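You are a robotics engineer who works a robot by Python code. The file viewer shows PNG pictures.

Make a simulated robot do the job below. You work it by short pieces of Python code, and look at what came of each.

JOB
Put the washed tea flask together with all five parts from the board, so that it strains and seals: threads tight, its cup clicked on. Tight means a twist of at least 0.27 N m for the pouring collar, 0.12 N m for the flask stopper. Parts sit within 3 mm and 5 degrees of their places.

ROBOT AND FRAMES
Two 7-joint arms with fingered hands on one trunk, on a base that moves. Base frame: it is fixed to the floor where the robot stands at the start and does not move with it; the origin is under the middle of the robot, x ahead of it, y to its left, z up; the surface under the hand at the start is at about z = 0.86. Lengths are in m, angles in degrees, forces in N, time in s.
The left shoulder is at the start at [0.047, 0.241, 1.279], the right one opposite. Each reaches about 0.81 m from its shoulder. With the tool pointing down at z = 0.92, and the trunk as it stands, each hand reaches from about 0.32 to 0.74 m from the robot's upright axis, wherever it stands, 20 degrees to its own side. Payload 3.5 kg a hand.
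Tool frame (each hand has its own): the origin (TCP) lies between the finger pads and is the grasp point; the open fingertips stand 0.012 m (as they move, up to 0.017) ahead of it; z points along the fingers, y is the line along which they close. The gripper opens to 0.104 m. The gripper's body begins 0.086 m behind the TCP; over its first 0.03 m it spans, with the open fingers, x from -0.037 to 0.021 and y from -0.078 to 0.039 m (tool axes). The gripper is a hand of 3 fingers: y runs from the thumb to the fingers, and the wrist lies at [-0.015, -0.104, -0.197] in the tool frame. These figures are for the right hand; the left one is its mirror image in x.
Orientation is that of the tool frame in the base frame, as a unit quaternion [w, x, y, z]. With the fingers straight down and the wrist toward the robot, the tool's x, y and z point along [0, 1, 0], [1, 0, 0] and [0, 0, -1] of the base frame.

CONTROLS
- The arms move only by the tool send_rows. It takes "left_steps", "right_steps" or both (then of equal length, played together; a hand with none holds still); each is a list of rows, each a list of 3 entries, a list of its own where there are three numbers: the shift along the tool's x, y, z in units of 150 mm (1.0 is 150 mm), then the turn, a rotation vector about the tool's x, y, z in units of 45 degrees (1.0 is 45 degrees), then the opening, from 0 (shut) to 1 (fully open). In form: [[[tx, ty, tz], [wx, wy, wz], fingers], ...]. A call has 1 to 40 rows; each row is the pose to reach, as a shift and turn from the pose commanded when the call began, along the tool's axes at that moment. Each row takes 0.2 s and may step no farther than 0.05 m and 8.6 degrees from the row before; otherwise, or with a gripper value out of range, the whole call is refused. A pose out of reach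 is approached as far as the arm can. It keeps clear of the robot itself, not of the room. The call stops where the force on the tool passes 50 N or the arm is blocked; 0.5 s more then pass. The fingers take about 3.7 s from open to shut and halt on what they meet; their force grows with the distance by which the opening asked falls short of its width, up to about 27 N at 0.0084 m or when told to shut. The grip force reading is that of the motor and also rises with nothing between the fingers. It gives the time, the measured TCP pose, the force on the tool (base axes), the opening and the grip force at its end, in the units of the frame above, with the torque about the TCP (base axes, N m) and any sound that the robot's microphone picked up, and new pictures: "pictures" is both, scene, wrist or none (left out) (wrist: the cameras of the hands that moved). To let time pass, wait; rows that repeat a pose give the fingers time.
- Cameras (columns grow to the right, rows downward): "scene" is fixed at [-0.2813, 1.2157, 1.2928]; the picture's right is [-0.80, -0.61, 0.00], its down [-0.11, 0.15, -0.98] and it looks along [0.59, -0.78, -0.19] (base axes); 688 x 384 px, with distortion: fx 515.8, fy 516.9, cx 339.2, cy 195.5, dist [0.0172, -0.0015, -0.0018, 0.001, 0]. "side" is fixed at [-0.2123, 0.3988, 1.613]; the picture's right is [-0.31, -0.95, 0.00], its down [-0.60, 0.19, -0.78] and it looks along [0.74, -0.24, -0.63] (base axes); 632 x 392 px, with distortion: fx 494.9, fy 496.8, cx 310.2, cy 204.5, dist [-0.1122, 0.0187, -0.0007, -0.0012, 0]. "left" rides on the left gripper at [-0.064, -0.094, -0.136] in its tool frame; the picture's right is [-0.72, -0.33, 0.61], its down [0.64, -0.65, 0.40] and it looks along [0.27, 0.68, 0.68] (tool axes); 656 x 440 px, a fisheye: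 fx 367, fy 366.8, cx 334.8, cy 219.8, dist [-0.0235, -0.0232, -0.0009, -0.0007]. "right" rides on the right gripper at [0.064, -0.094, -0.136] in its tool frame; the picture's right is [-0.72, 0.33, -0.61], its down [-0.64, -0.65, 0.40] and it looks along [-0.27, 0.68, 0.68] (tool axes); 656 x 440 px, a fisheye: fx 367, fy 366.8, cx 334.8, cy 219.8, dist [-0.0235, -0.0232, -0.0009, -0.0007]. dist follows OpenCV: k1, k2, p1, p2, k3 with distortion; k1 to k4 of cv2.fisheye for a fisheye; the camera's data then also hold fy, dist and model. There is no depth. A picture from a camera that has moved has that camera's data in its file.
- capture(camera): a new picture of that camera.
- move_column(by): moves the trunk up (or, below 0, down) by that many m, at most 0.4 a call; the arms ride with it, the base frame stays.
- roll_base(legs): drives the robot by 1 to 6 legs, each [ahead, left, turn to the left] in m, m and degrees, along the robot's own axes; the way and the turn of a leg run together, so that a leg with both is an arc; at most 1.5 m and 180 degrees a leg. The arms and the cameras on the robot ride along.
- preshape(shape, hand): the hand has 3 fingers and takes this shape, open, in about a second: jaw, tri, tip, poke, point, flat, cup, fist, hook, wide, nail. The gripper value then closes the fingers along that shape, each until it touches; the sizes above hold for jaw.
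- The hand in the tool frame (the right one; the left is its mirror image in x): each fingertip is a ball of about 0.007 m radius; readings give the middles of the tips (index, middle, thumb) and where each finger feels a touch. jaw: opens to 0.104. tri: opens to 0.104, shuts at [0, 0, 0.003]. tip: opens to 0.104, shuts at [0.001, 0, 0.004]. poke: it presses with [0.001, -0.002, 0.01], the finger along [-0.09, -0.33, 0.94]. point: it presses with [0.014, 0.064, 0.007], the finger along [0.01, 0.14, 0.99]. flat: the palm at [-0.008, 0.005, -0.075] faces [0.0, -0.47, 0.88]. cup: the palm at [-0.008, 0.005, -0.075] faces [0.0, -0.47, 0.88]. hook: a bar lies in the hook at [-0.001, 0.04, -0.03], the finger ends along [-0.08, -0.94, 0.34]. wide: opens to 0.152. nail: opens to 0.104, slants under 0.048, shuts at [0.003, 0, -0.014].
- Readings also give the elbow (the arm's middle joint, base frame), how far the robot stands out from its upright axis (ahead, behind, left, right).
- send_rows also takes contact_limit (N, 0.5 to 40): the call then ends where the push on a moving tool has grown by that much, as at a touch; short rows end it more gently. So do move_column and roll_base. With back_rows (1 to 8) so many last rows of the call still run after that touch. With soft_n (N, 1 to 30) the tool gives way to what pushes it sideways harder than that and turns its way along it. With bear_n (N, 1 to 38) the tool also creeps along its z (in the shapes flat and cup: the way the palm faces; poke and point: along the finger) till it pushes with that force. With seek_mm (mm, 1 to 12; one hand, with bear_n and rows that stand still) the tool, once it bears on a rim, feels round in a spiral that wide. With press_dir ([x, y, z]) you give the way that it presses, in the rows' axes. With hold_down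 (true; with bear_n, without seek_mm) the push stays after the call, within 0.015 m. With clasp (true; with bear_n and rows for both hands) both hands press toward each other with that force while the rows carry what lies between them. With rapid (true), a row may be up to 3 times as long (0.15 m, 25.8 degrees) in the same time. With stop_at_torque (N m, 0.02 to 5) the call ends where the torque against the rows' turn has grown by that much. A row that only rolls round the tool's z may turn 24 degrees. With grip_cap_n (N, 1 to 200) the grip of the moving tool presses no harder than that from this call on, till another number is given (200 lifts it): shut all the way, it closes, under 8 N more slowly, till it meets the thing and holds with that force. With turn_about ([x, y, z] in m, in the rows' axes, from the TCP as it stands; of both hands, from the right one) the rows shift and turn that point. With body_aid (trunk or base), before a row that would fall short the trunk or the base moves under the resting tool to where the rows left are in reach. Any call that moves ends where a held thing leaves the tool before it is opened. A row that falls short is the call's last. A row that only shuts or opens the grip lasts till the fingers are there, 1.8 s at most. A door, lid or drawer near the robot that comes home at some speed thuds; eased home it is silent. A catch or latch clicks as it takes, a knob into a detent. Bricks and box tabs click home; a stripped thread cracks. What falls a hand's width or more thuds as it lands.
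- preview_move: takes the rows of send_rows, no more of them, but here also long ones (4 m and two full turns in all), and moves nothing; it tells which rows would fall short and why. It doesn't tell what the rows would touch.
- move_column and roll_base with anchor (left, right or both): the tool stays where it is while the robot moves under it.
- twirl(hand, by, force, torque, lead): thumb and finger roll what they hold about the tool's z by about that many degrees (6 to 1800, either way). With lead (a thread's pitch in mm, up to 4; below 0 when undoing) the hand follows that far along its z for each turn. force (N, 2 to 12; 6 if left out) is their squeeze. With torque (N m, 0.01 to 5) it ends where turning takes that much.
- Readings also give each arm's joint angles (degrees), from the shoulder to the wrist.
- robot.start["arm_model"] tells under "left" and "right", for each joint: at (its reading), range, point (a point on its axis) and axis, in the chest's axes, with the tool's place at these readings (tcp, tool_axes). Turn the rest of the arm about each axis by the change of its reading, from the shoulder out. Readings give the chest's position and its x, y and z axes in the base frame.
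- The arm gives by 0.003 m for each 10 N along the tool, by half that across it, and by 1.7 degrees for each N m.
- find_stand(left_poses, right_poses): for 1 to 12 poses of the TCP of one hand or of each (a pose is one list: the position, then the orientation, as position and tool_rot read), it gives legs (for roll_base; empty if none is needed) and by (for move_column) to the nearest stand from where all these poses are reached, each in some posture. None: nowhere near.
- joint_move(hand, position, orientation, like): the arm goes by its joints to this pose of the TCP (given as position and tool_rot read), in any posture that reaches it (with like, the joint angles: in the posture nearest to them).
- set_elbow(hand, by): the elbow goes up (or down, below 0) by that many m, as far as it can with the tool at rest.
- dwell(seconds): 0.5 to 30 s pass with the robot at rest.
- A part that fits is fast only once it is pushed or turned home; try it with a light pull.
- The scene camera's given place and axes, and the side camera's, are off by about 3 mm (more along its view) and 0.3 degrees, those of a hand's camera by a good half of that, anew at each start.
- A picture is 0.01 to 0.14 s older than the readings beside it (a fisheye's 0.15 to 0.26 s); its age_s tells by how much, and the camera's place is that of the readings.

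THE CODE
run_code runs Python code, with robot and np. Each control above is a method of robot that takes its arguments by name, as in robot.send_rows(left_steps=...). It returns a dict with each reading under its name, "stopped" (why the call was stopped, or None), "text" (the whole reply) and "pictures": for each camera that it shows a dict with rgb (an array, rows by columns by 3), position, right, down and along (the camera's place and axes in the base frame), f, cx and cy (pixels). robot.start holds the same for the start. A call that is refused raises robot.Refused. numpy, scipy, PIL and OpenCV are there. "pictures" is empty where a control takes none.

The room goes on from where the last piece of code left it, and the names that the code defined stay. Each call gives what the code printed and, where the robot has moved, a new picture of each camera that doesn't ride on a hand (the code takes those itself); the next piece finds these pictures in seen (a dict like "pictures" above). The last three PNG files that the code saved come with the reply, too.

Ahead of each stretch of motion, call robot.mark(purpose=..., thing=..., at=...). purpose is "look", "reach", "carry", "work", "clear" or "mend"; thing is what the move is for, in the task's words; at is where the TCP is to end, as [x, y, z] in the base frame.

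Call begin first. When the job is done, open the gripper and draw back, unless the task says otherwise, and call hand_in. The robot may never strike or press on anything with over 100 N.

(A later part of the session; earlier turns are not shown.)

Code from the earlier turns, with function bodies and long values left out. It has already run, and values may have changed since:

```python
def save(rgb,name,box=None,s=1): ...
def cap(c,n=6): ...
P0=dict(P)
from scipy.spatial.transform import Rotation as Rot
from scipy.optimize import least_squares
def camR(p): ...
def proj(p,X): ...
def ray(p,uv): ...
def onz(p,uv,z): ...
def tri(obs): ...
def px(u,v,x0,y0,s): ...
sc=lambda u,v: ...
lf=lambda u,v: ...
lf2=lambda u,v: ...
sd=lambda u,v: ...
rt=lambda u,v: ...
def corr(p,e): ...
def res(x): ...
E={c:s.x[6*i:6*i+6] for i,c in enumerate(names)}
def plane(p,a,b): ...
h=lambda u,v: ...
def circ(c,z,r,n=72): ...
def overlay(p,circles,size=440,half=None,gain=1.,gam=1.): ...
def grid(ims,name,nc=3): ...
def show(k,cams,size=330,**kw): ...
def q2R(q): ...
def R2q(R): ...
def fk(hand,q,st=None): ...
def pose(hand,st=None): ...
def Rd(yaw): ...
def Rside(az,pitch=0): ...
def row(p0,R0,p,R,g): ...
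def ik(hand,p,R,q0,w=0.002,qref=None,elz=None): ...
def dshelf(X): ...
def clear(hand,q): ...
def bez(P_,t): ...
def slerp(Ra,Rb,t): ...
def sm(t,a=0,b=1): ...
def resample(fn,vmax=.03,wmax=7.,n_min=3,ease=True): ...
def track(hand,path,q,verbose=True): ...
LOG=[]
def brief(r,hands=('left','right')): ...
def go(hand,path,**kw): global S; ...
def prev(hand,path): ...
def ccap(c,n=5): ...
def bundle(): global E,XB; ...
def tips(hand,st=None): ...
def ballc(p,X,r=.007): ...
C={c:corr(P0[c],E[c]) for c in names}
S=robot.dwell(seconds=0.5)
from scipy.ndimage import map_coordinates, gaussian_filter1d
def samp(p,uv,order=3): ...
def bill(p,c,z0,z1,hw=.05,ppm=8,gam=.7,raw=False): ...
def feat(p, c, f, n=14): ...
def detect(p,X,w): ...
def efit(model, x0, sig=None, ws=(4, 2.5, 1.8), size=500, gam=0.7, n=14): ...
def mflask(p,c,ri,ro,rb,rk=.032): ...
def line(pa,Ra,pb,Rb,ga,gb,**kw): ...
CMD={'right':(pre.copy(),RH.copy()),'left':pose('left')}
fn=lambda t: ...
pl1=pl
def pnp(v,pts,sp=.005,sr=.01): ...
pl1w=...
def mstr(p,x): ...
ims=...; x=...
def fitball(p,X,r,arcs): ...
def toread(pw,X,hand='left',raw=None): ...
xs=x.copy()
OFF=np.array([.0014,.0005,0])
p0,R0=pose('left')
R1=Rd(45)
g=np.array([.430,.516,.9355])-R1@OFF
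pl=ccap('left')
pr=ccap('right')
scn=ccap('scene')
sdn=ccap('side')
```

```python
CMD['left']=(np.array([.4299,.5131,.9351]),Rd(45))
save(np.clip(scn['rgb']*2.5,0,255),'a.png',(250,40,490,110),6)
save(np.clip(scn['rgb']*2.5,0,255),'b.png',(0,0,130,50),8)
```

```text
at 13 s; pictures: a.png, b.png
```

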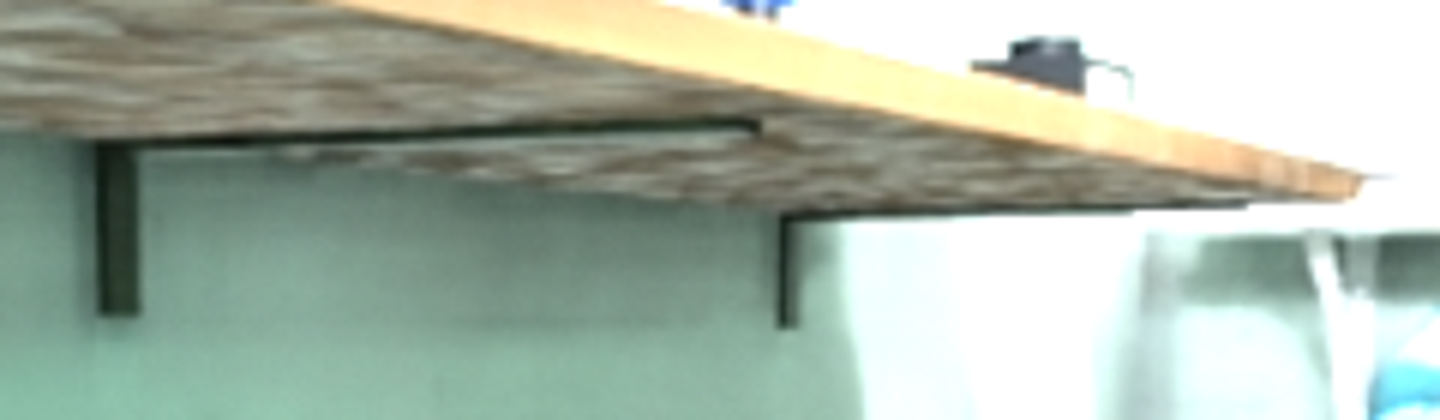

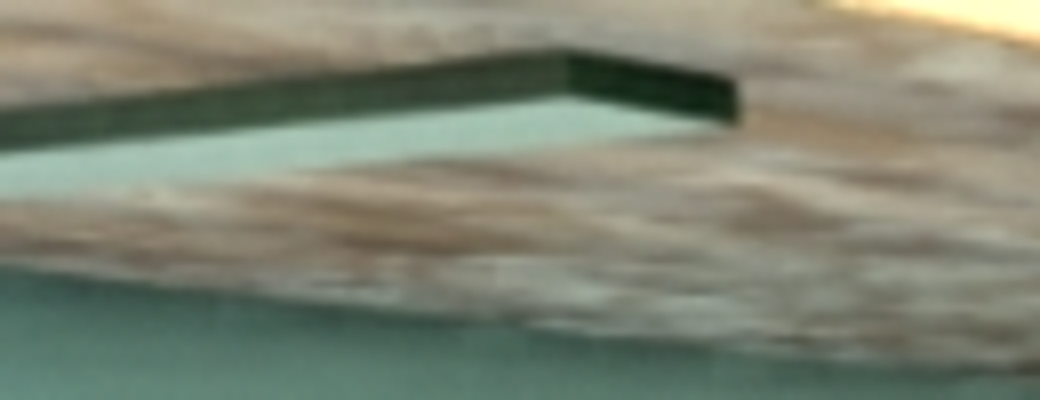

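```python
def go(hand,path,**kw):
    global S
    p0,R0=CMD[hand]
    r=robot.send_rows(**{hand+'_steps':[row(p0,R0,*a) for a in path]},**kw)
    S=r; LOG.append(r); brief(r,(hand,))
    CMD[hand]=(np.array(path[-1][0],float),path[-1][1])
    if r['stopped'] or 'bear_n' in kw or 'soft_n' in kw: CMD[hand]=pose(hand); print('(cmd resynced)')
    pm,Rm=pose(hand); print('err mm',(pm-path[-1][0])*1000,'deg',np.degrees(Rot.from_matrix(Rm@path[-1][1].T).as_rotvec()).round(2))
    return r
def prev(hand,path):
    p0,R0=CMD[hand]; print(robot.preview_move(**{hand+'_steps':[row(p0,R0,*a) for a in path]})['text'])
CMD['right']=pose('right')
p0,R0=CMD['left']; FLc=np.array([.4338,.1517]); tgt=np.r_[FLc,1.116]-R0@OFF
fn=lambda t:(bez([p0,p0+[0,0,.10],[.425,.36,1.125],tgt+[0,.10,.004],tgt],t),R0,0)
path=resample(fn,vmax=.032)
o=track('left',path,np.array(S['left_joint angles']),False); print(len(path),[round(float(a[2]),3) for a in o],o[-1][0])
print([a[0].round(3).tolist() for a in path[-8:]])
prev('left',path)
robot.mark(purpose='carry',thing='tea strainer',at=tgt.tolist())
r=go('left',path)
pl=ccap('left'); pr=ccap('right'); scn=ccap('scene'); sdn=ccap('side')
save(pl['rgb'],'a.png',None,2)
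grid([bill(p,FLc,.99,1.13,hw=.05,ppm=5) for p in (scn,pr,sdn)],'b.png',3)
```

```text
17 [0.187, 0.168, 0.141, 0.117, 0.096, 0.078, 0.062, 0.049, 0.038, 0.029, 0.023, 0.018, 0.016, 0.015, 0.016, 0.016, 0.017] [ 56.1943  42.0554 -35.395  123.8704  67.1534 -90.74    15.8009]
[[0.429, 0.322, 1.104], [0.43, 0.293, 1.11], [0.431, 0.263, 1.114], [0.431, 0.233, 1.117], [0.432, 0.203, 1.117], [0.432, 0.177, 1.117], [0.432, 0.16, 1.116], [0.432, 0.151, 1.116]]
every row is in reach
left fingertips at the last pose, as now bent (base frame): [[0.448, 0.126, 1.111], [0.461, 0.138, 1.112], [0.41, 0.173, 1.112]]
time: 17.3
left_position: [0.4319, 0.1514, 1.1149]
left_tool_rot: [-0.001, 0.925, 0.381, -0.001]
left_force: [0.3, 0.2, 0.7]
left_ft_torque: [-0.02, 0.0, -0.01]
left_finger_gap: 0.0443
left_finger_force: 11.6
left_shape: jaw
left_fingertips: [[-0.006, 0.0292, 0.0043], [0.0113, 0.0293, 0.0038], [0.0001, -0.0312, 0.0028]]
left_touch: [[-0.0037, 0.0251, 0.0041], [0.0096, 0.0242, 0.0041], [-0.0002, -0.0255, 0.0029]]
left_joint angles: [56.5, 42.2, -35.9, 124.0, 67.3, -90.6, 16.0]
left_elbow: [0.2472, 0.4294, 1.1567]
right_force: [0.4, 1.0, -0.1]
right_ft_torque: [-0.05, -0.01, 0.02]
left joints allow a turn about the tool's z of: [190.0, -170.0]
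chest position: [0.0268, -0.0005, 1.2819]
err mm [-0.5565  0.3364 -1.1   ] deg [ 0.06  0.15 -0.23]
at 17 s; pictures: scene, side, a.png, b.png
```

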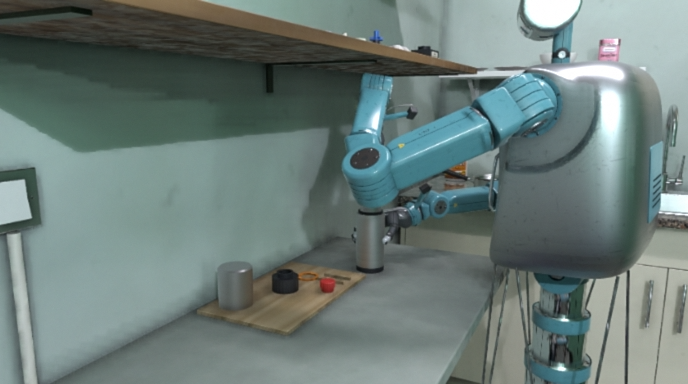

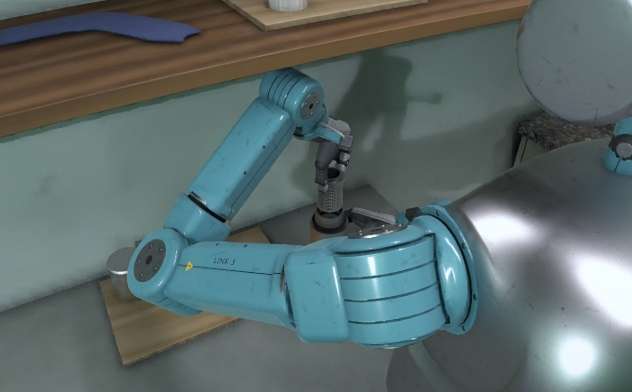

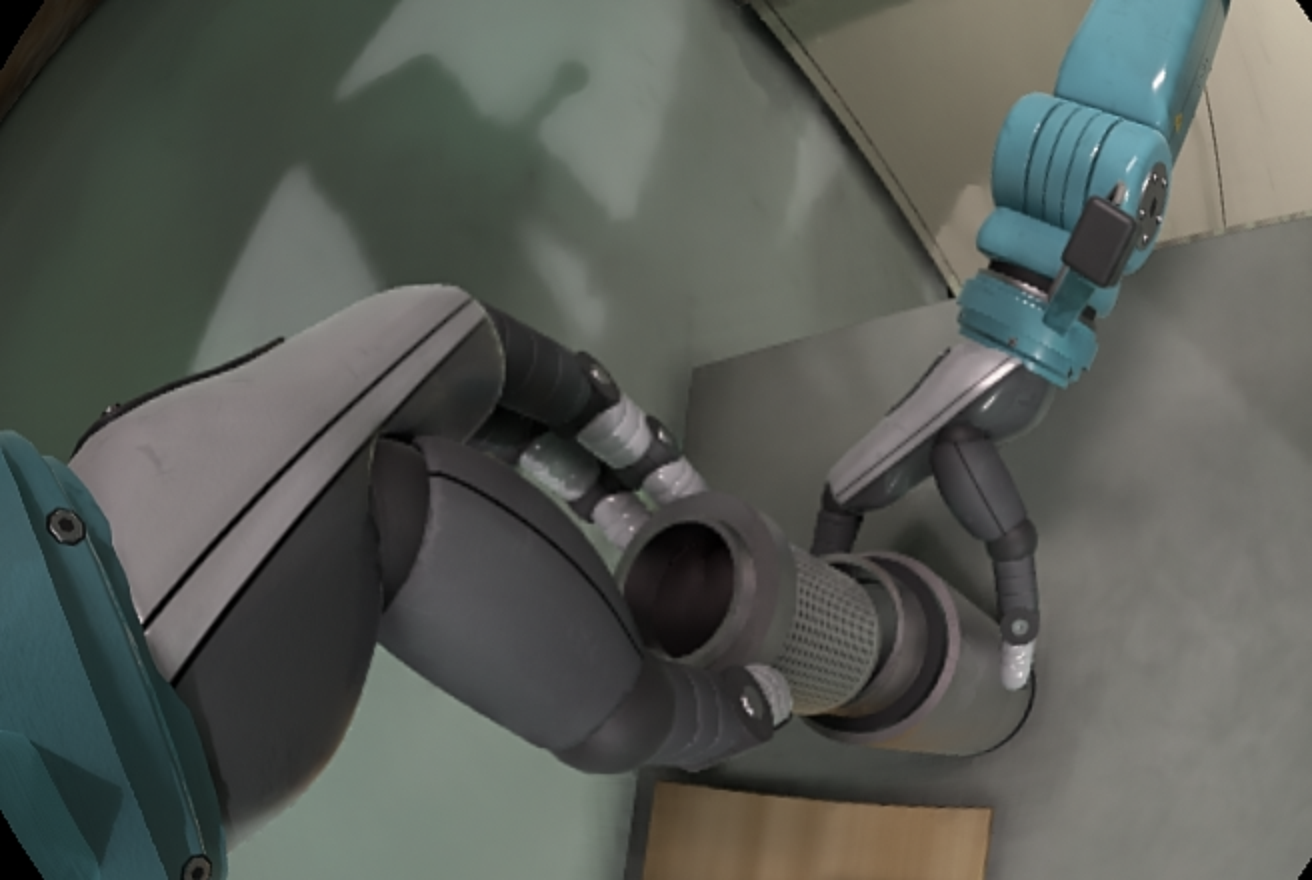

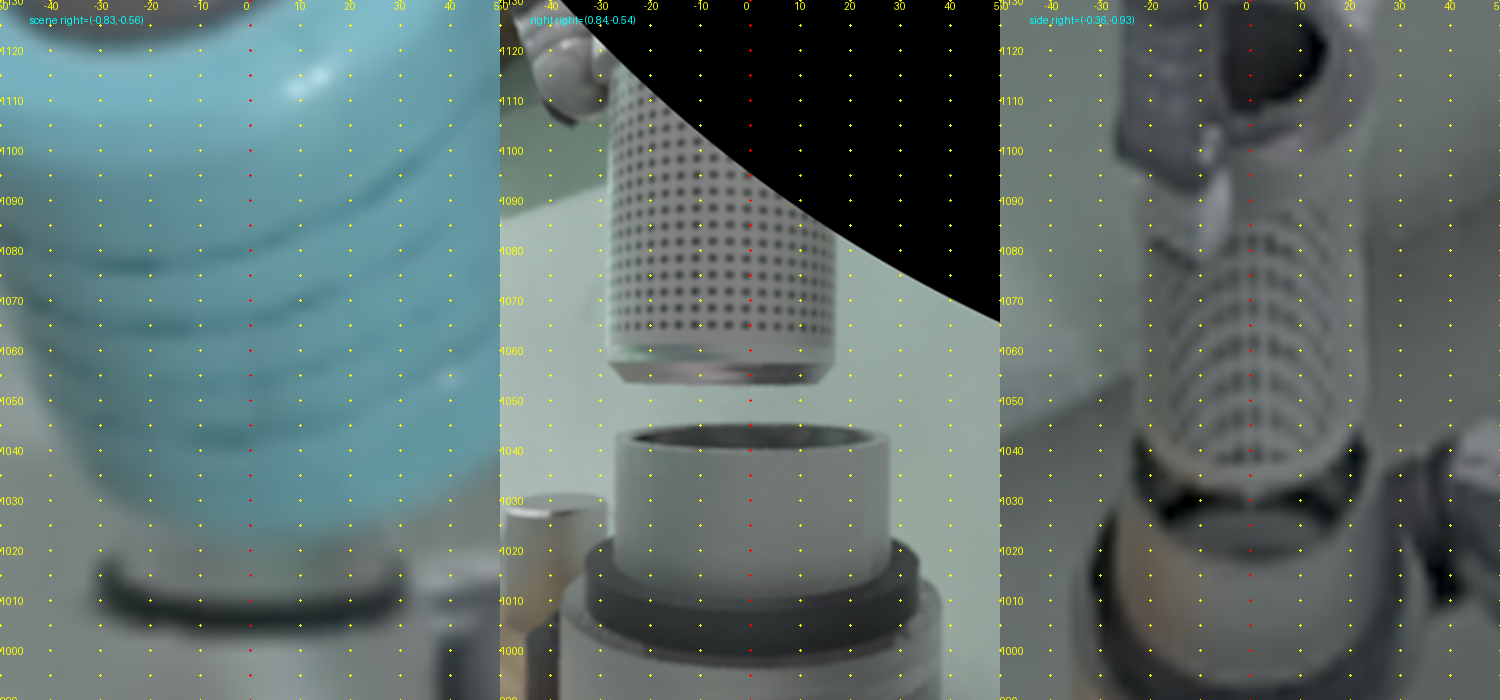

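```python
def edges(p,c,za,zb_,ul,ur,w=2.5):
    a,us,zs,rt_=bill(p,c,za,zb_,hw=.06,ppm=10,raw=True)
    g=np.linalg.norm(gaussian_filter1d(gaussian_filter1d(a,5,axis=0),3,axis=1,order=1),axis=2).mean(0); us=us*1000
    o=[]
    for u in (ul,ur):
        m=np.abs(us-u)<w; o.append(us[m][g[m].argmax()])
    print(p.get('name'),'z %.3f-%.3f'%(za,zb_),'L %.1f R %.1f mid %.2f half %.2f'%(o[0],o[1],(o[0]+o[1])/2,(o[1]-o[0])/2),rt_[:2])
    return (o[0]+o[1])/2,rt_[:2]
edges(pr,FLc,1.025,1.038,-27,28); edges(pr,FLc,.96,.98,-37,38); edges(pr,FLc,1.058,1.064,-28,17); edges(pr,FLc,1.075,1.082,-28,17);edges(pr,FLc,1.095,1.105,-28,17)
edges(sdn,FLc,1.018,1.028,-27,27); edges(sdn,FLc,1.055,1.07,-23,23); edges(sdn,FLc,1.075,1.095,-23,23)
bill(pl,FLc,.93,1.15,ppm=5).save('a.png')
def mstr2(p,c): return [(p,c,('c',0,.0167,-60,100)),(p,c,('c',0,.0167,100,220)),(p,c,('c',-.004,.0258,80,170)),(p,c,('c',-.012,.0258,-30,45)),(p,c,('s',-.03,-.06,.0229,1)),(p,c,('c',-.0655,.0229,-60,60))]
p,R=pose('left')
x,ims=efit(lambda x:mstr2(pl,x),p+R@[.0014,0,-.005],size=600); print('in tool',R.T@(x-p)); grid(ims,'b.png',1)
```

```text
right z 1.025-1.038 L -27.1 R 27.9 mid 0.40 half 27.50 [ 0.841 -0.541]
right z 0.960-0.980 L -38.2 R 38.3 mid 0.05 half 38.25 [ 0.841 -0.541]
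right z 1.058-1.064 L -27.9 R 16.9 mid -5.50 half 22.40 [ 0.841 -0.541]
right z 1.075-1.082 L -27.8 R 17.1 mid -5.35 half 22.45 [ 0.841 -0.541]
right z 1.095-1.105 L -28.6 R 14.5 mid -7.05 half 21.55 [ 0.841 -0.541]
side z 1.018-1.028 L -26.6 R 26.1 mid -0.25 half 26.35 [-0.3562 -0.9344]
side z 1.055-1.070 L -21.3 R 23.2 mid 0.95 half 22.25 [-0.3562 -0.9344]
side z 1.075-1.095 L -20.9 R 22.4 mid 0.75 half 21.65 [-0.3562 -0.9344]
fit [0.4307 0.1523 1.1232] rms 0.57 sd mm [0.1668 0.077  0.2237]
in tool [-0.0003 -0.0015 -0.0083]
at 17 s; pictures: a.png, b.png
```

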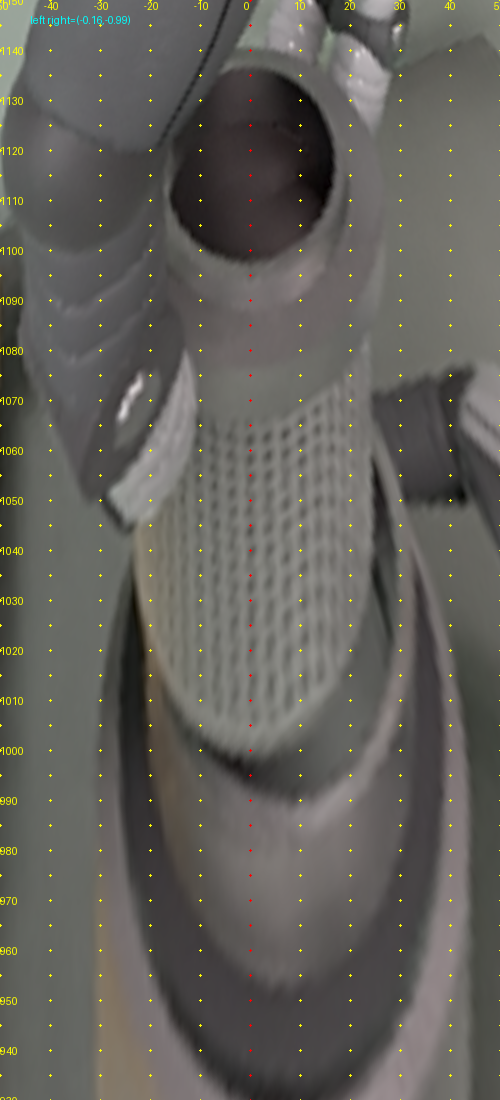

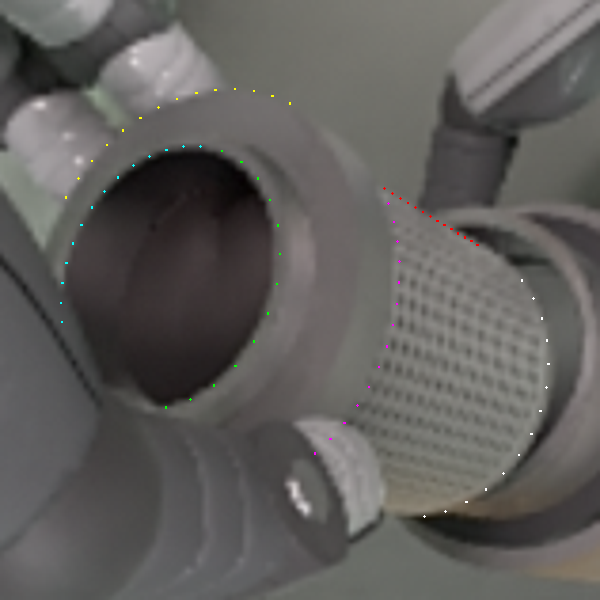

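```python
def look(t=.5,cams=('left','right','side','scene')):
    global S,pl,pr,sdn,scn
    if t: S=robot.dwell(seconds=t); LOG.append(S)
    print('left',S['left_position'],S.get('left_mean force'),S['left_ft_torque'],'cmd',CMD['left'][0],'| right',S['right_position'],S.get('right_mean force'),S['right_ft_torque'])
    pl=ccap('left'); pr=ccap('right'); scn=ccap('scene'); sdn=ccap('side')
look()
grid([bill(p,FLc,.97,1.13,hw=.05,ppm=5) for p in (pl,pr,sdn)],'b.png',3)
edges(pr,FLc,1.025,1.038,-27,28); edges(pr,FLc,1.058,1.064,-25,20,4); edges(pr,FLc,1.07,1.078,-25,20,4)
edges(sdn,FLc,1.018,1.028,-27,27); edges(sdn,FLc,1.055,1.07,-23,23); edges(sdn,FLc,1.075,1.095,-23,23)
```

```text
left [0.4318, 0.1517, 1.1147] [0.08, -0.51, -0.46] [-0.01, -0.01, -0.02] cmd [0.4325 0.1511 1.116 ] | right [0.4343, 0.1492, 0.9421] [-0.7, 0.54, 0.52] [-0.01, 0.01, -0.02]
right z 1.025-1.038 L -27.2 R 27.8 mid 0.30 half 27.50 [ 0.8408 -0.5413]
right z 1.058-1.064 L -26.0 R 20.0 mid -3.00 half 23.00 [ 0.8408 -0.5413]
right z 1.070-1.078 L -26.0 R 20.1 mid -2.95 half 23.05 [ 0.8408 -0.5413]
side z 1.018-1.028 L -26.7 R 26.0 mid -0.35 half 26.35 [-0.3562 -0.9344]
side z 1.055-1.070 L -21.7 R 23.1 mid 0.70 half 22.40 [-0.3562 -0.9344]
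side z 1.075-1.095 L -21.0 R 22.4 mid 0.70 half 21.70 [-0.3562 -0.9344]
at 18 s; pictures: scene, side, b.png
```

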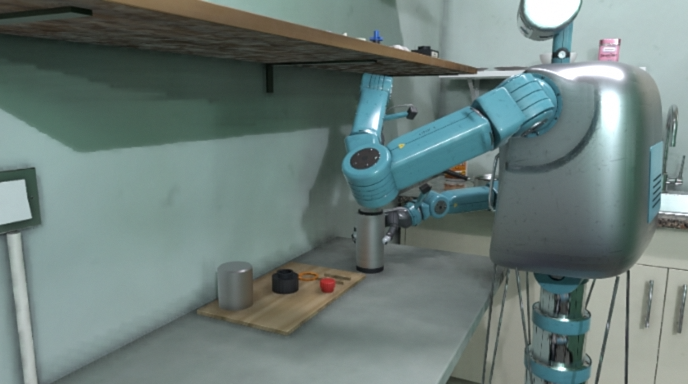

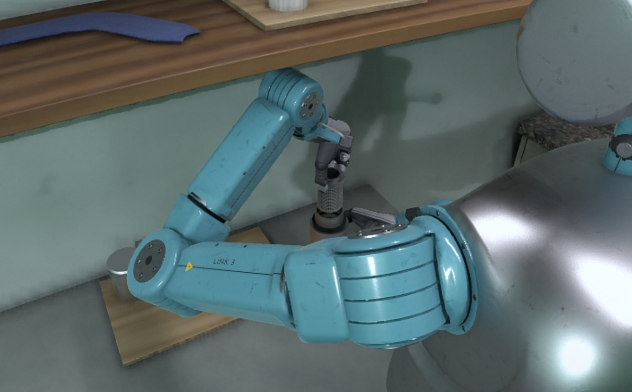

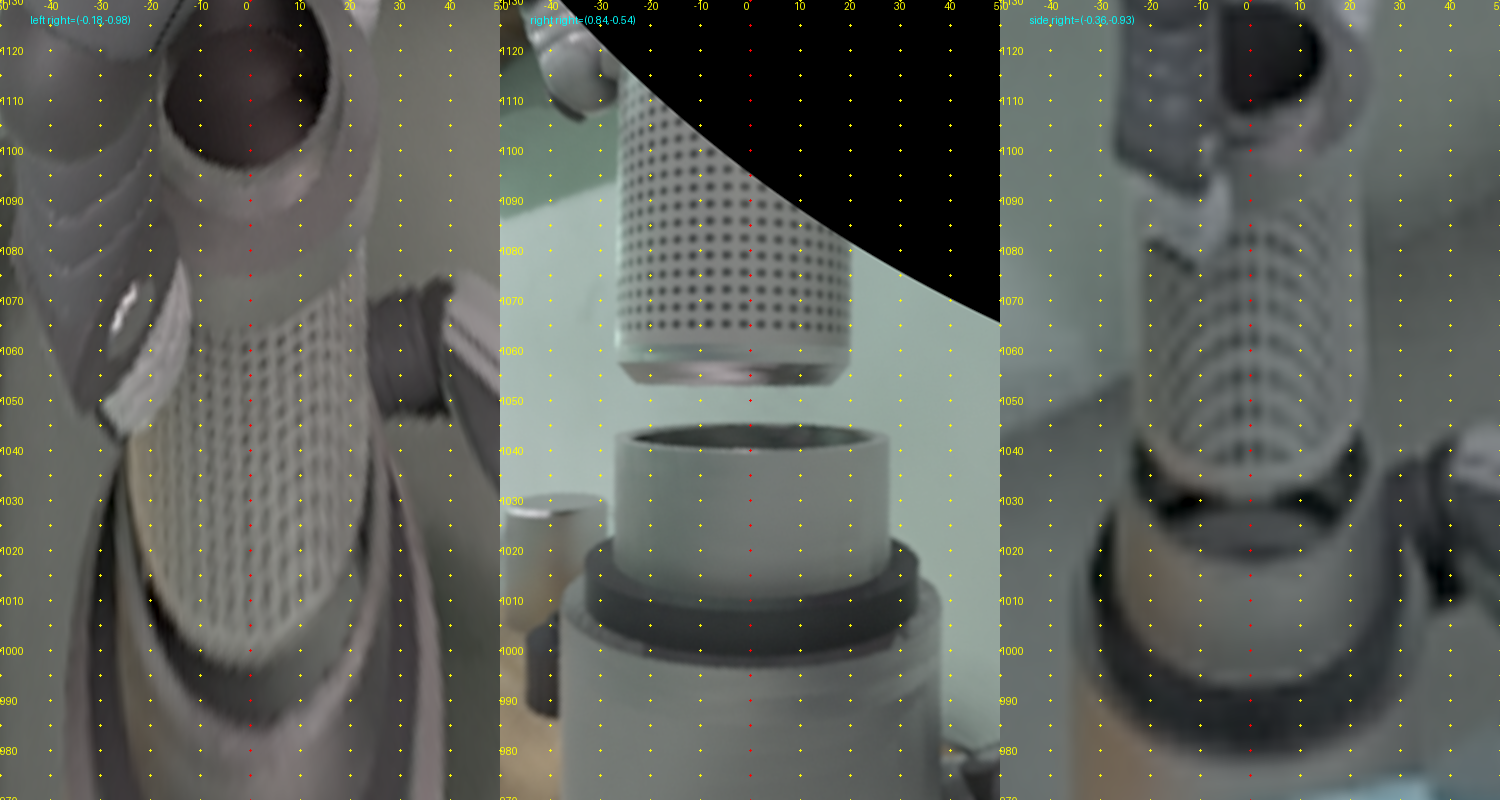

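```python
p0,R0=CMD['left']; a=p0+[.00285,-.00155,0]
path=[(a+[-.001,.0005,-.002],R0,0),(a+[0,0,-.005],R0,0)]+[(np.r_[a[:2],z],R0,0) for z in np.arange(1.107,1.051,-.005)]+[(np.r_[a[:2],z],R0,0) for z in (1.049,1.047,1.0455,1.044,1.043,1.042)]
robot.mark(purpose='carry',thing='tea strainer',at=[a[0],a[1],1.045])
r=go('left',path,contact_limit=4)
look(0)
grid([bill(p,FLc,.97,1.10,hw=.05,ppm=5) for p in (pl,pr,sdn)],'b.png',3)
```

```text
time: 22.1
left_position: [0.4347, 0.1493, 1.0468]
left_tool_rot: [-0.001, 0.925, 0.381, -0.001]
left_force: [0.6, 0.2, 1.1]
left_ft_torque: [0.01, 0.02, 0.0]
left_finger_gap: 0.0433
left_finger_force: 12.0
left_shape: jaw
left_fingertips: [[-0.006, 0.0292, 0.0043], [0.0113, 0.0293, 0.0038], [-0.0011, -0.0311, 0.0033]]
left_touch: [[-0.004, 0.0253, 0.0046], [0.0088, 0.0239, 0.0038], [-0.0015, -0.0254, 0.0038]]
left_joint angles: [46.8, 43.6, -39.0, 123.1, 59.6, -81.5, 12.2]
left_elbow: [0.219, 0.436, 1.1263]
right_force: [-0.4, 1.0, 0.6]
right_ft_torque: [-0.03, -0.03, 0.03]
left joints allow a turn about the tool's z of: [190.0, -140.0]
chest position: [0.0267, -0.0004, 1.2819]
stopped in row 19 (left hand): the force on the tool changed by as much as was asked; the commanded pose now lies on the row's line, as far along as the tool got
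(cmd resynced)
err mm [-0.6065 -0.2136  4.8   ] deg [ 0.06  0.15 -0.23]
left [0.4347, 0.1493, 1.0468] None [0.01, 0.02, 0.0] cmd [0.4347 0.1493 1.0468] | right [0.4343, 0.1491, 0.942] None [-0.03, -0.03, 0.03]
at 22 s; pictures: scene, side, b.png
```

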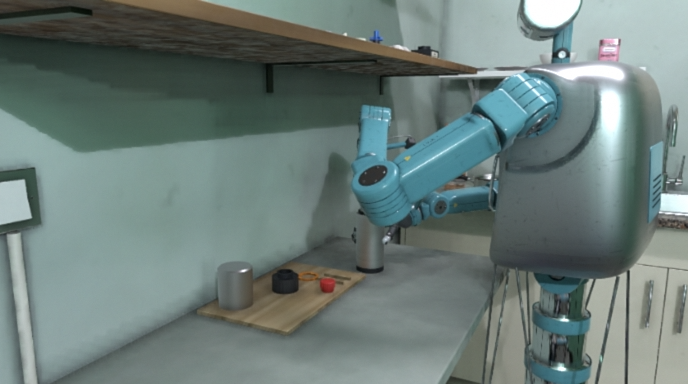

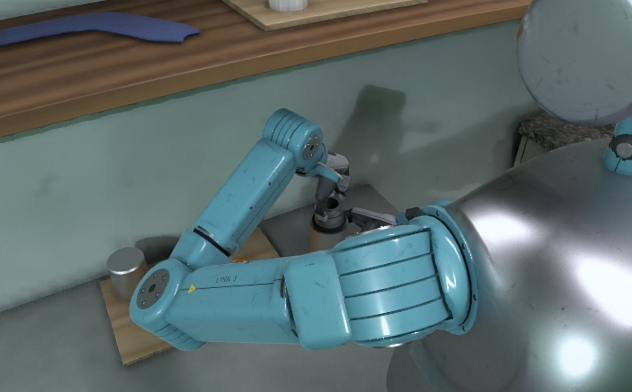

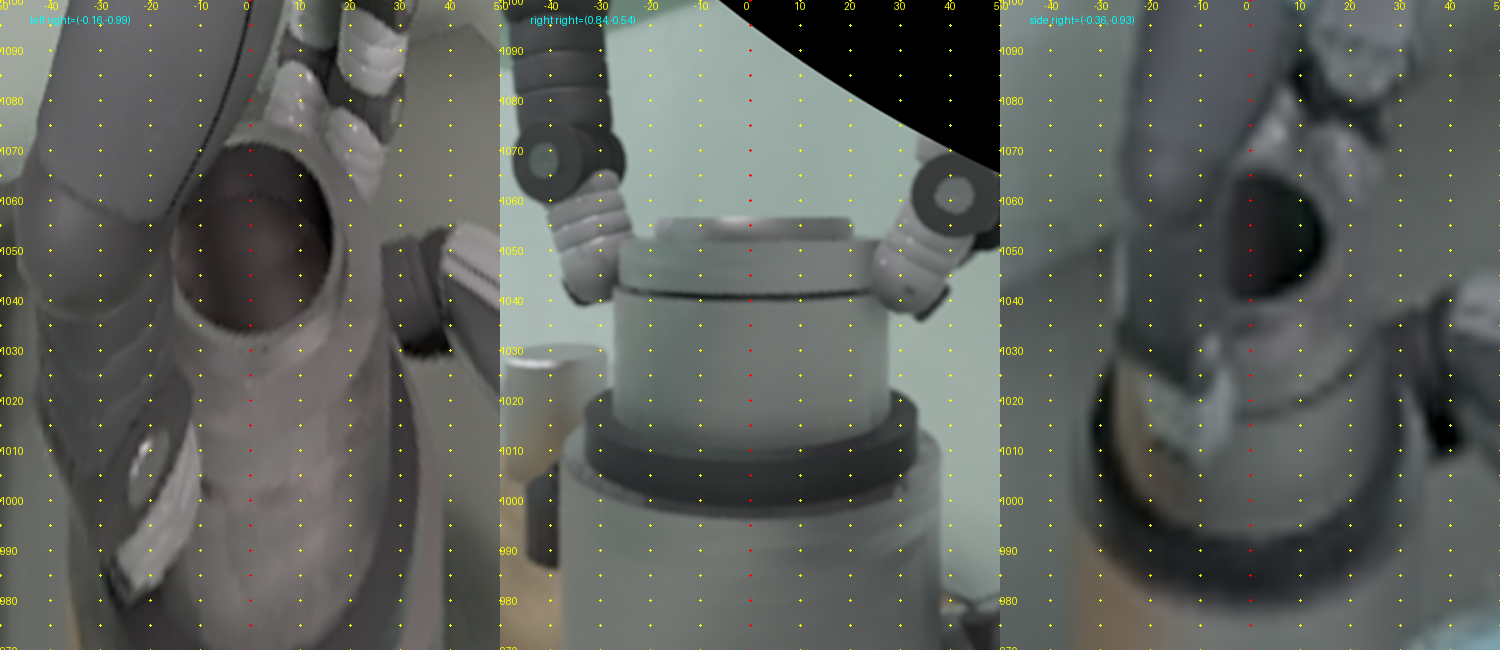

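```python
p0,R0=CMD['left']; FLT=p0.copy()
robot.mark(purpose='clear',thing='tea strainer',at=(p0+[0,0,.012]).tolist())
r=go('left',[(p0,R0,.58),(p0+[0,0,.004],R0,.63),(p0+[0,0,.012],R0,.66)])
p0,R0=CMD['left']; tgt=np.array([.5025,.3185,.903])
fn=lambda t:(bez([p0,p0+[0,0,.05],p0+[.03,.10,.055],tgt+[0,0,.15],tgt],t),Rd(45),.66)
path=resample(fn,vmax=.03); print([a[0].round(3).tolist() for a in path])
robot.mark(purpose='reach',thing='sealing ring',at=tgt.tolist())
r=go('left',path)
look()
save(pl['rgb'],'a.png',None,2)
grid([bill(p,FLc,.99,1.08,hw=.045,ppm=6) for p in (pr,sdn)],'b.png',2)
```

```text
time: 23.9
left_position: [0.4338, 0.1494, 1.0565]
left_tool_rot: [-0.001, 0.925, 0.381, -0.002]
left_force: [-0.5, 0.3, 0.7]
left_ft_torque: [0.03, 0.04, -0.01]
left_finger_gap: 0.0698
left_finger_force: 0.0
left_shape: jaw
left_fingertips: [[-0.0053, 0.0414, 0.0038], [0.0111, 0.0422, 0.0045], [-0.0004, -0.0408, 0.0028]]
left_joint angles: [48.2, 43.5, -38.5, 123.4, 60.8, -83.0, 12.8]
left_elbow: [0.2236, 0.4354, 1.1278]
right_force: [-0.4, 0.8, 1.0]
right_ft_torque: [-0.02, 0.05, -0.02]
left joints allow a turn about the tool's z of: [190.0, -140.0]
chest position: [0.0268, -0.0004, 1.2819]
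err mm [-0.9  0.1 -2.3] deg [-0.04  0.11  0.  ]
[[0.435, 0.151, 1.068], [0.438, 0.161, 1.082], [0.447, 0.185, 1.092], [0.456, 0.211, 1.091], [0.466, 0.236, 1.083], [0.475, 0.258, 1.069], [0.483, 0.277, 1.05], [0.489, 0.292, 1.028], [0.495, 0.303, 1.003], [0.498, 0.311, 0.977], [0.501, 0.316, 0.95], [0.502, 0.318, 0.927], [0.502, 0.318, 0.911], [0.502, 0.318, 0.903]]
time: 27.0
left_position: [0.5012, 0.3186, 0.9044]
left_tool_rot: [0.0, 0.923, 0.385, 0.0]
left_force: [1.2, -0.9, 0.0]
left_ft_torque: [-0.01, 0.01, 0.03]
left_finger_gap: 0.0698
left_finger_force: 0.1
left_shape: jaw
left_fingertips: [[-0.0053, 0.0414, 0.0038], [0.0111, 0.0422, 0.0045], [-0.0004, -0.0408, 0.0028]]
left_joint angles: [32.3, 49.9, -30.9, 87.0, 74.2, -59.3, -32.8]
left_elbow: [0.1661, 0.4623, 1.1089]
right_force: [0.2, 0.2, -0.4]
right_ft_torque: [-0.06, -0.04, -0.03]
left joints allow a turn about the tool's z of: [80.0, -210.0]
chest position: [0.0269, -0.0003, 1.2819]
err mm [-1.3  0.1  1.4] deg [0.   0.   0.28]
left [0.5013, 0.3186, 0.9042] [0.09, 0.07, -0.11] [-0.01, 0.01, 0.0] cmd [0.5025 0.3185 0.903 ] | right [0.4346, 0.1491, 0.9418] [0.74, 0.3, -0.35] [-0.03, -0.05, 0.01]
at 27 s; pictures: scene, side, a.png, b.png
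```

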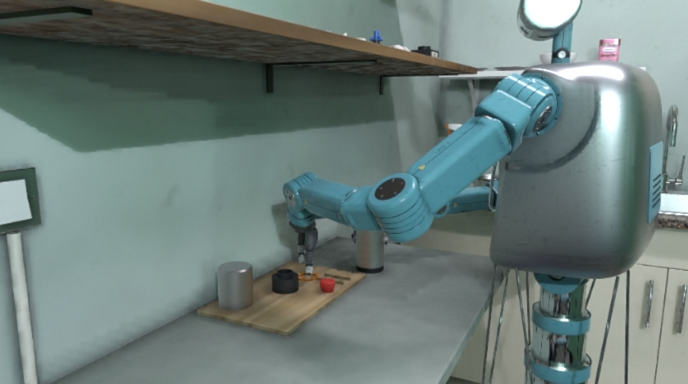

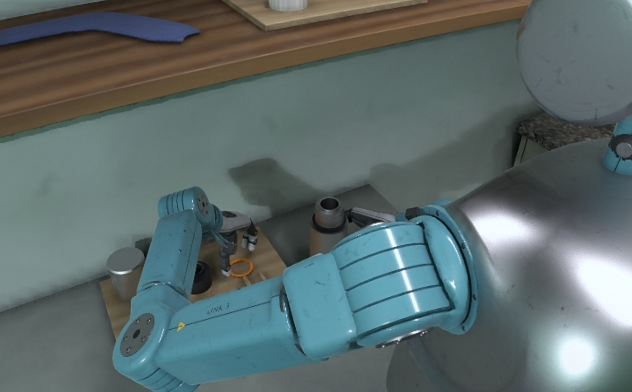

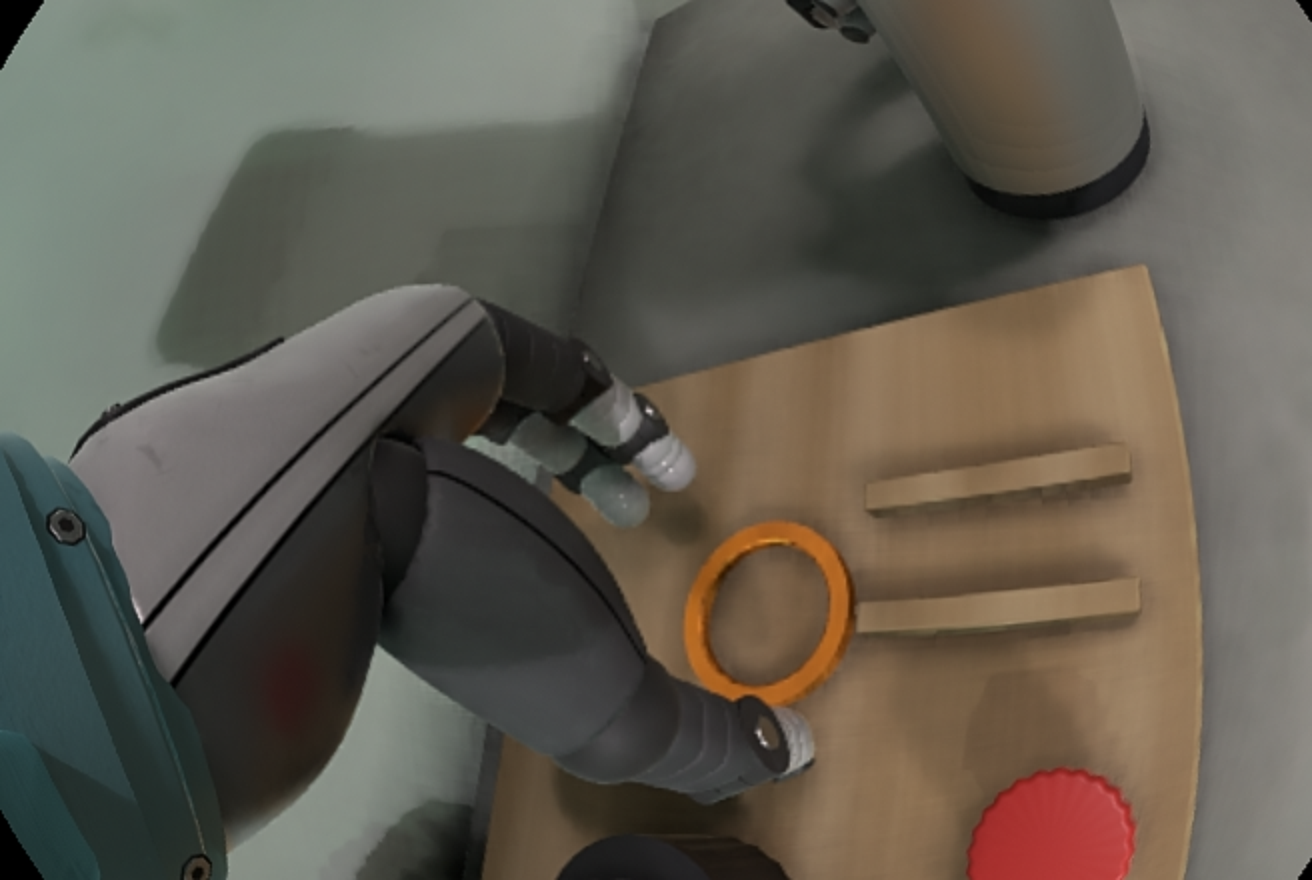

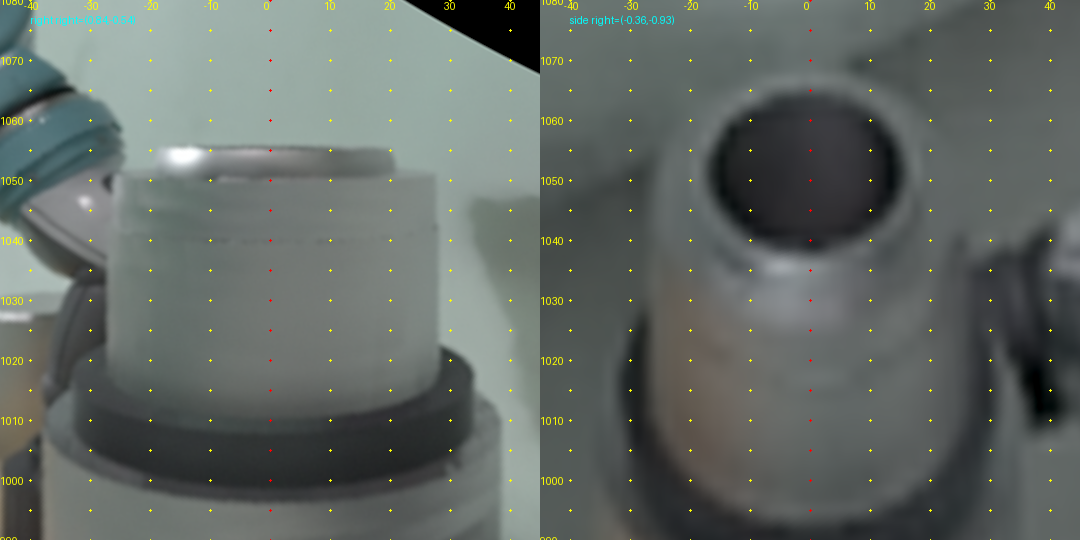

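```python
def mring(p,c,ro,ri,t,full=False):
    return [(p,c,('c',0,ro,95,265)),(p,c,('c',-t,ro,-45,85)),(p,c,('c',0,ri,-80,80)),(p,c,('c',-t,ri,110,250))]
x,ims=efit(lambda x:mring(pl,x[:3],*x[3:6])+mring(C['left'],x[6:9],*x[3:6])+mring(C['side'],x[6:9],*x[3:6])+mring(pl1w,x[6:9],*x[3:6]),[.502,.318,.875,.0258,.0198,.004,.5011,.3178,.875],size=450)
grid(ims,'a.png',2)
print(onz(pl,h(1146,264),x[2]-x[5]),onz(C['left'],lf(1192,347)[1],x[8]-x[5]),onz(pl1w,h(997,58),x[8]-x[5]))
T=tips('left'); grid([overlay(p,[ballc(p,X,.0063) for X in T]+[circ(x[6:8],x[8],x[3],30)],500) for p in (pl,sdn,scn)],'b.png',3)
```

```text
fit [0.5002 0.3186 0.875  0.0255 0.0206 0.0013 0.4998 0.3187 0.8765] rms 0.44 sd mm [0.3622 0.1003 0.5384 0.0944 0.0954 0.2718 0.1592 0.1171 0.2286]
[0.404  0.2156 0.8737] [0.4025 0.2133 0.8752] [0.4007 0.2182 0.8752]
at 27 s; pictures: a.png, b.png
```

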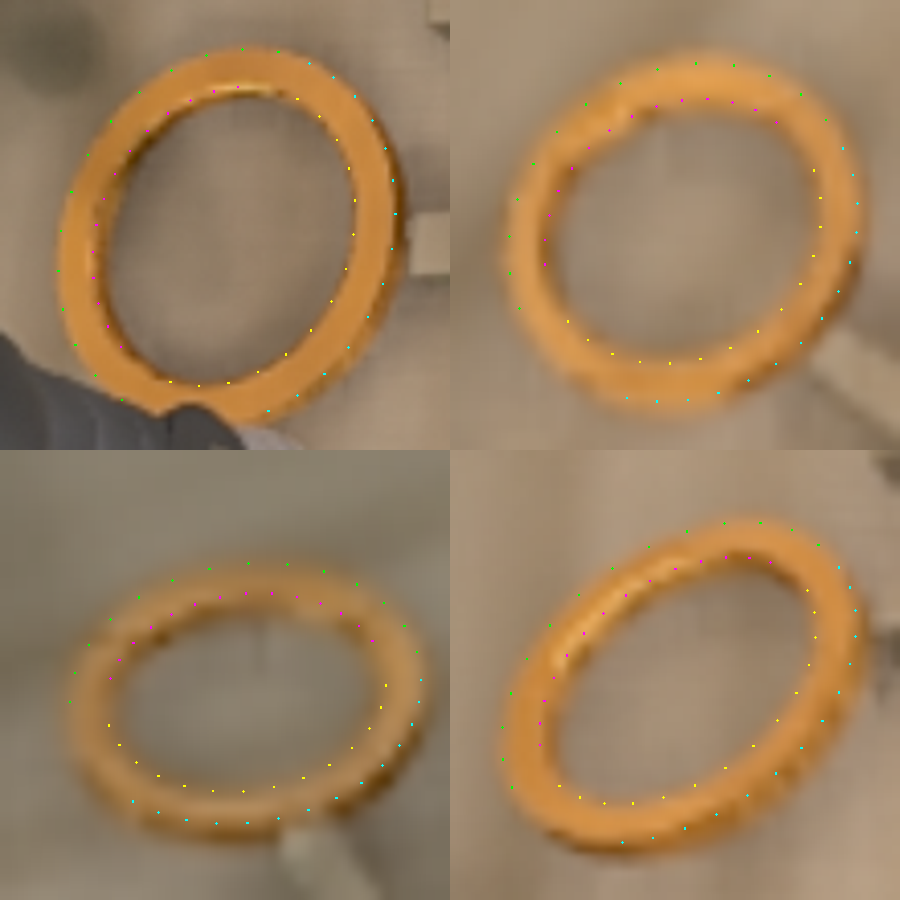

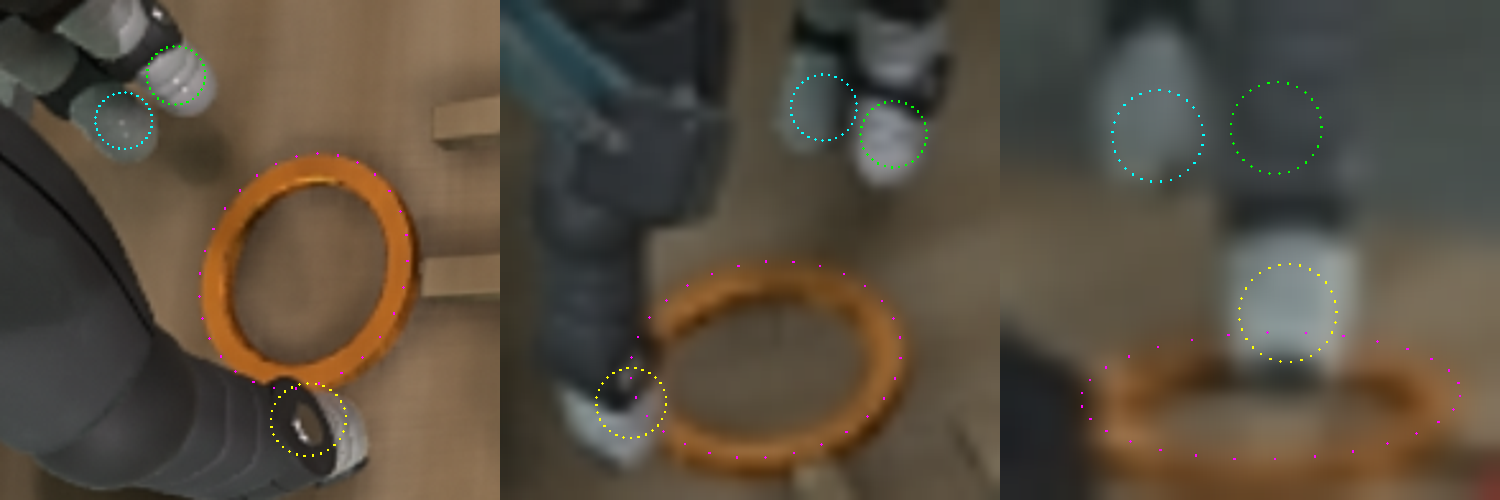

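```python
p0,R0=CMD['left']; xy=np.array([.5013,.318])
path=[(np.r_[xy,z],R0,.64) for z in (.899,.894,.890,.887,.885,.8835,.882,.881,.880,.879,.878,.877,.876,.875)]
robot.mark(purpose='reach',thing='sealing ring',at=[xy[0],xy[1],.881])
r=go('left',path,contact_limit=2.5)
look(0); save(pl['rgb'],'a.png',(240,180,480,420),4)
```

```text
time: 30.3
left_position: [0.5015, 0.3185, 0.8818]
left_tool_rot: [0.0, 0.923, 0.385, 0.001]
left_force: [-0.6, 0.0, 0.7]
left_ft_torque: [-0.01, -0.04, 0.03]
left_finger_gap: 0.068
left_finger_force: 0.1
left_shape: jaw
left_fingertips: [[-0.006, 0.0402, 0.0041], [0.0107, 0.0413, 0.0041], [0.0007, -0.0405, 0.0034]]
left_touch: [-, [0.0098, 0.0414, 0.0118], -]
left_joint angles: [30.9, 48.4, -31.4, 84.5, 73.9, -56.9, -35.1]
left_elbow: [0.1659, 0.4548, 1.1025]
right_force: [-0.5, 1.1, -0.1]
right_ft_torque: [-0.03, 0.01, 0.06]
left joints allow a turn about the tool's z of: [80.0, -200.0]
chest position: [0.0269, -0.0004, 1.2819]
stopped in row 11 (left hand): the force on the tool changed by as much as was asked; the commanded pose now lies on the row's line, as far along as the tool got
(cmd resynced)
err mm [0.2 0.5 6.8] deg [ 0.04 -0.11  0.28]
left [0.5015, 0.3185, 0.8818] None [-0.01, -0.04, 0.03] cmd [0.5015 0.3185 0.8818] | right [0.4346, 0.149, 0.9418] None [-0.03, 0.01, 0.06]
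at 30 s; pictures: scene, side, a.png
```

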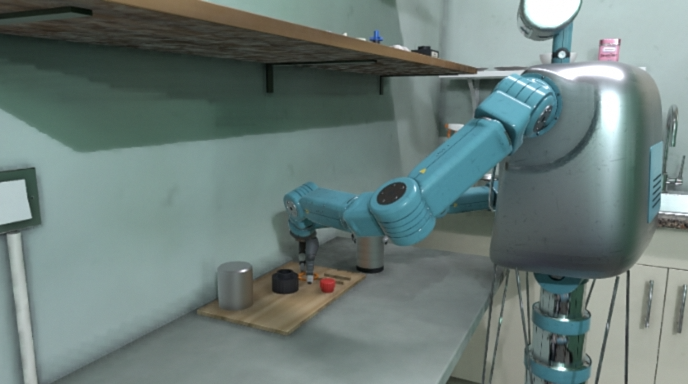

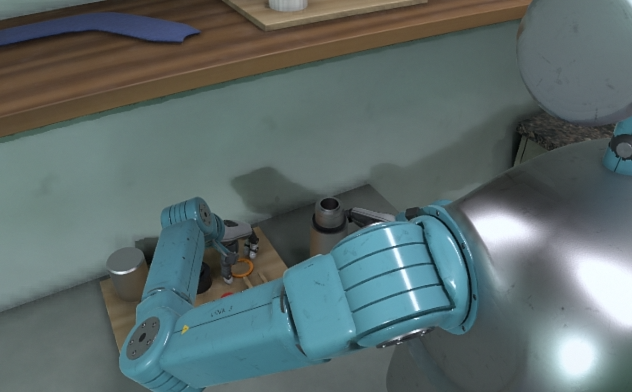

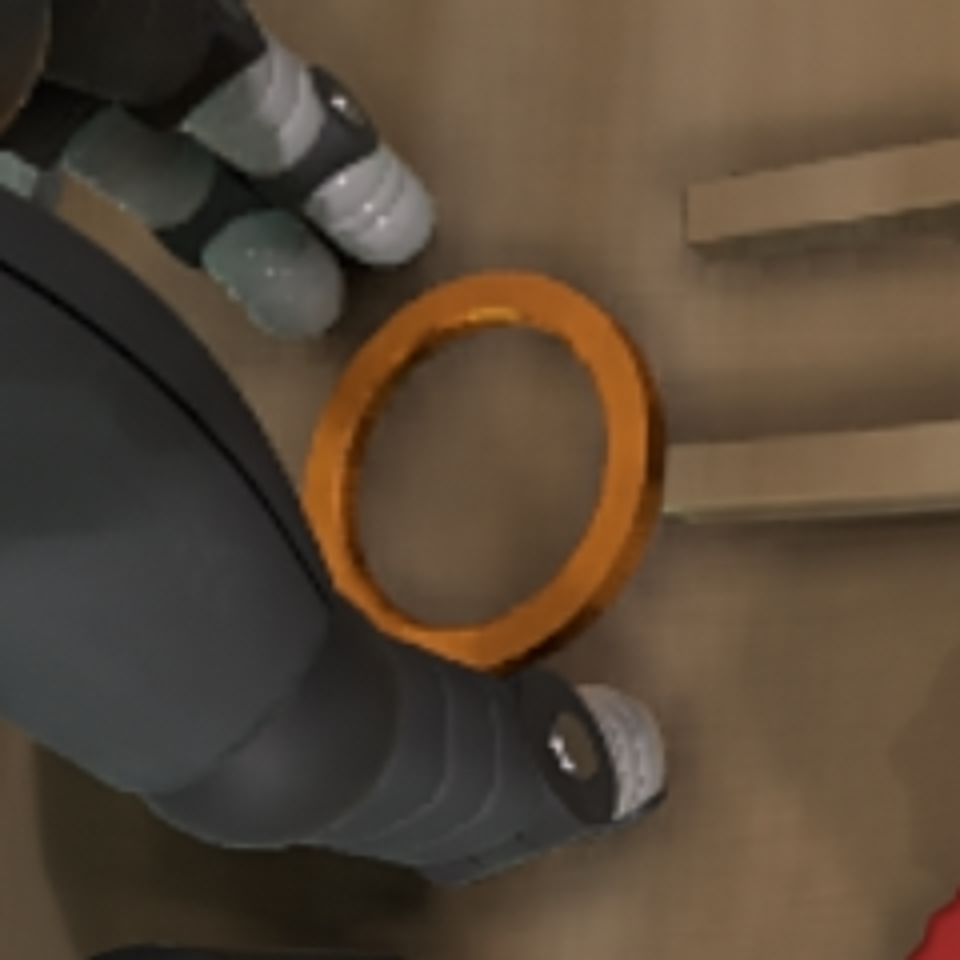

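```python
p0,R0=CMD['left']
robot.mark(purpose='reach',thing='sealing ring',at=p0.tolist())
r=go('left',[(p0,R0,.62),(p0,R0,.58),(p0,R0,0),(p0,R0,0)],grip_cap_n=5,bear_n=3)
look(0); save(pl['rgb'],'a.png',(240,180,480,420),4)
```

```text
time: 31.8
left_position: [0.5019, 0.3182, 0.8822]
left_tool_rot: [0.0, 0.923, 0.385, 0.001]
left_force: [-0.3, -0.6, 4.6]
left_mean force: [0.0, 0.17, 2.82]
left_ft_torque: [-0.03, -0.04, -0.01]
left_finger_gap: 0.0445
left_finger_force: 5.1
left_shape: jaw
left_fingertips: [[-0.0054, 0.0305, 0.0039], [0.011, 0.0296, 0.0043], [0.0008, -0.0295, 0.0027]]
left_touch: [[-0.0075, 0.0276, 0.0087], [0.0089, 0.0254, 0.0072], [-0.0005, -0.0247, 0.0074]]
left_joint angles: [31.1, 48.3, -31.4, 84.3, 73.9, -57.0, -35.2]
left_elbow: [0.1659, 0.4548, 1.1025]
right_force: [1.2, 0.1, -0.1]
right_ft_torque: [-0.07, -0.03, 0.04]
left joints allow a turn about the tool's z of: [80.0, -200.0]
chest position: [0.0266, -0.0005, 1.2819]
(cmd resynced)
err mm [ 0.4 -0.3  0.4] deg [0. 0. 0.]
left [0.5019, 0.3182, 0.8822] [0.0, 0.17, 2.82] [-0.03, -0.04, -0.01] cmd [0.5019 0.3182 0.8822] | right [0.4344, 0.1489, 0.9419] [0.5, 0.29, -0.06] [-0.07, -0.03, 0.04]
at 32 s; pictures: scene, side, a.png
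```

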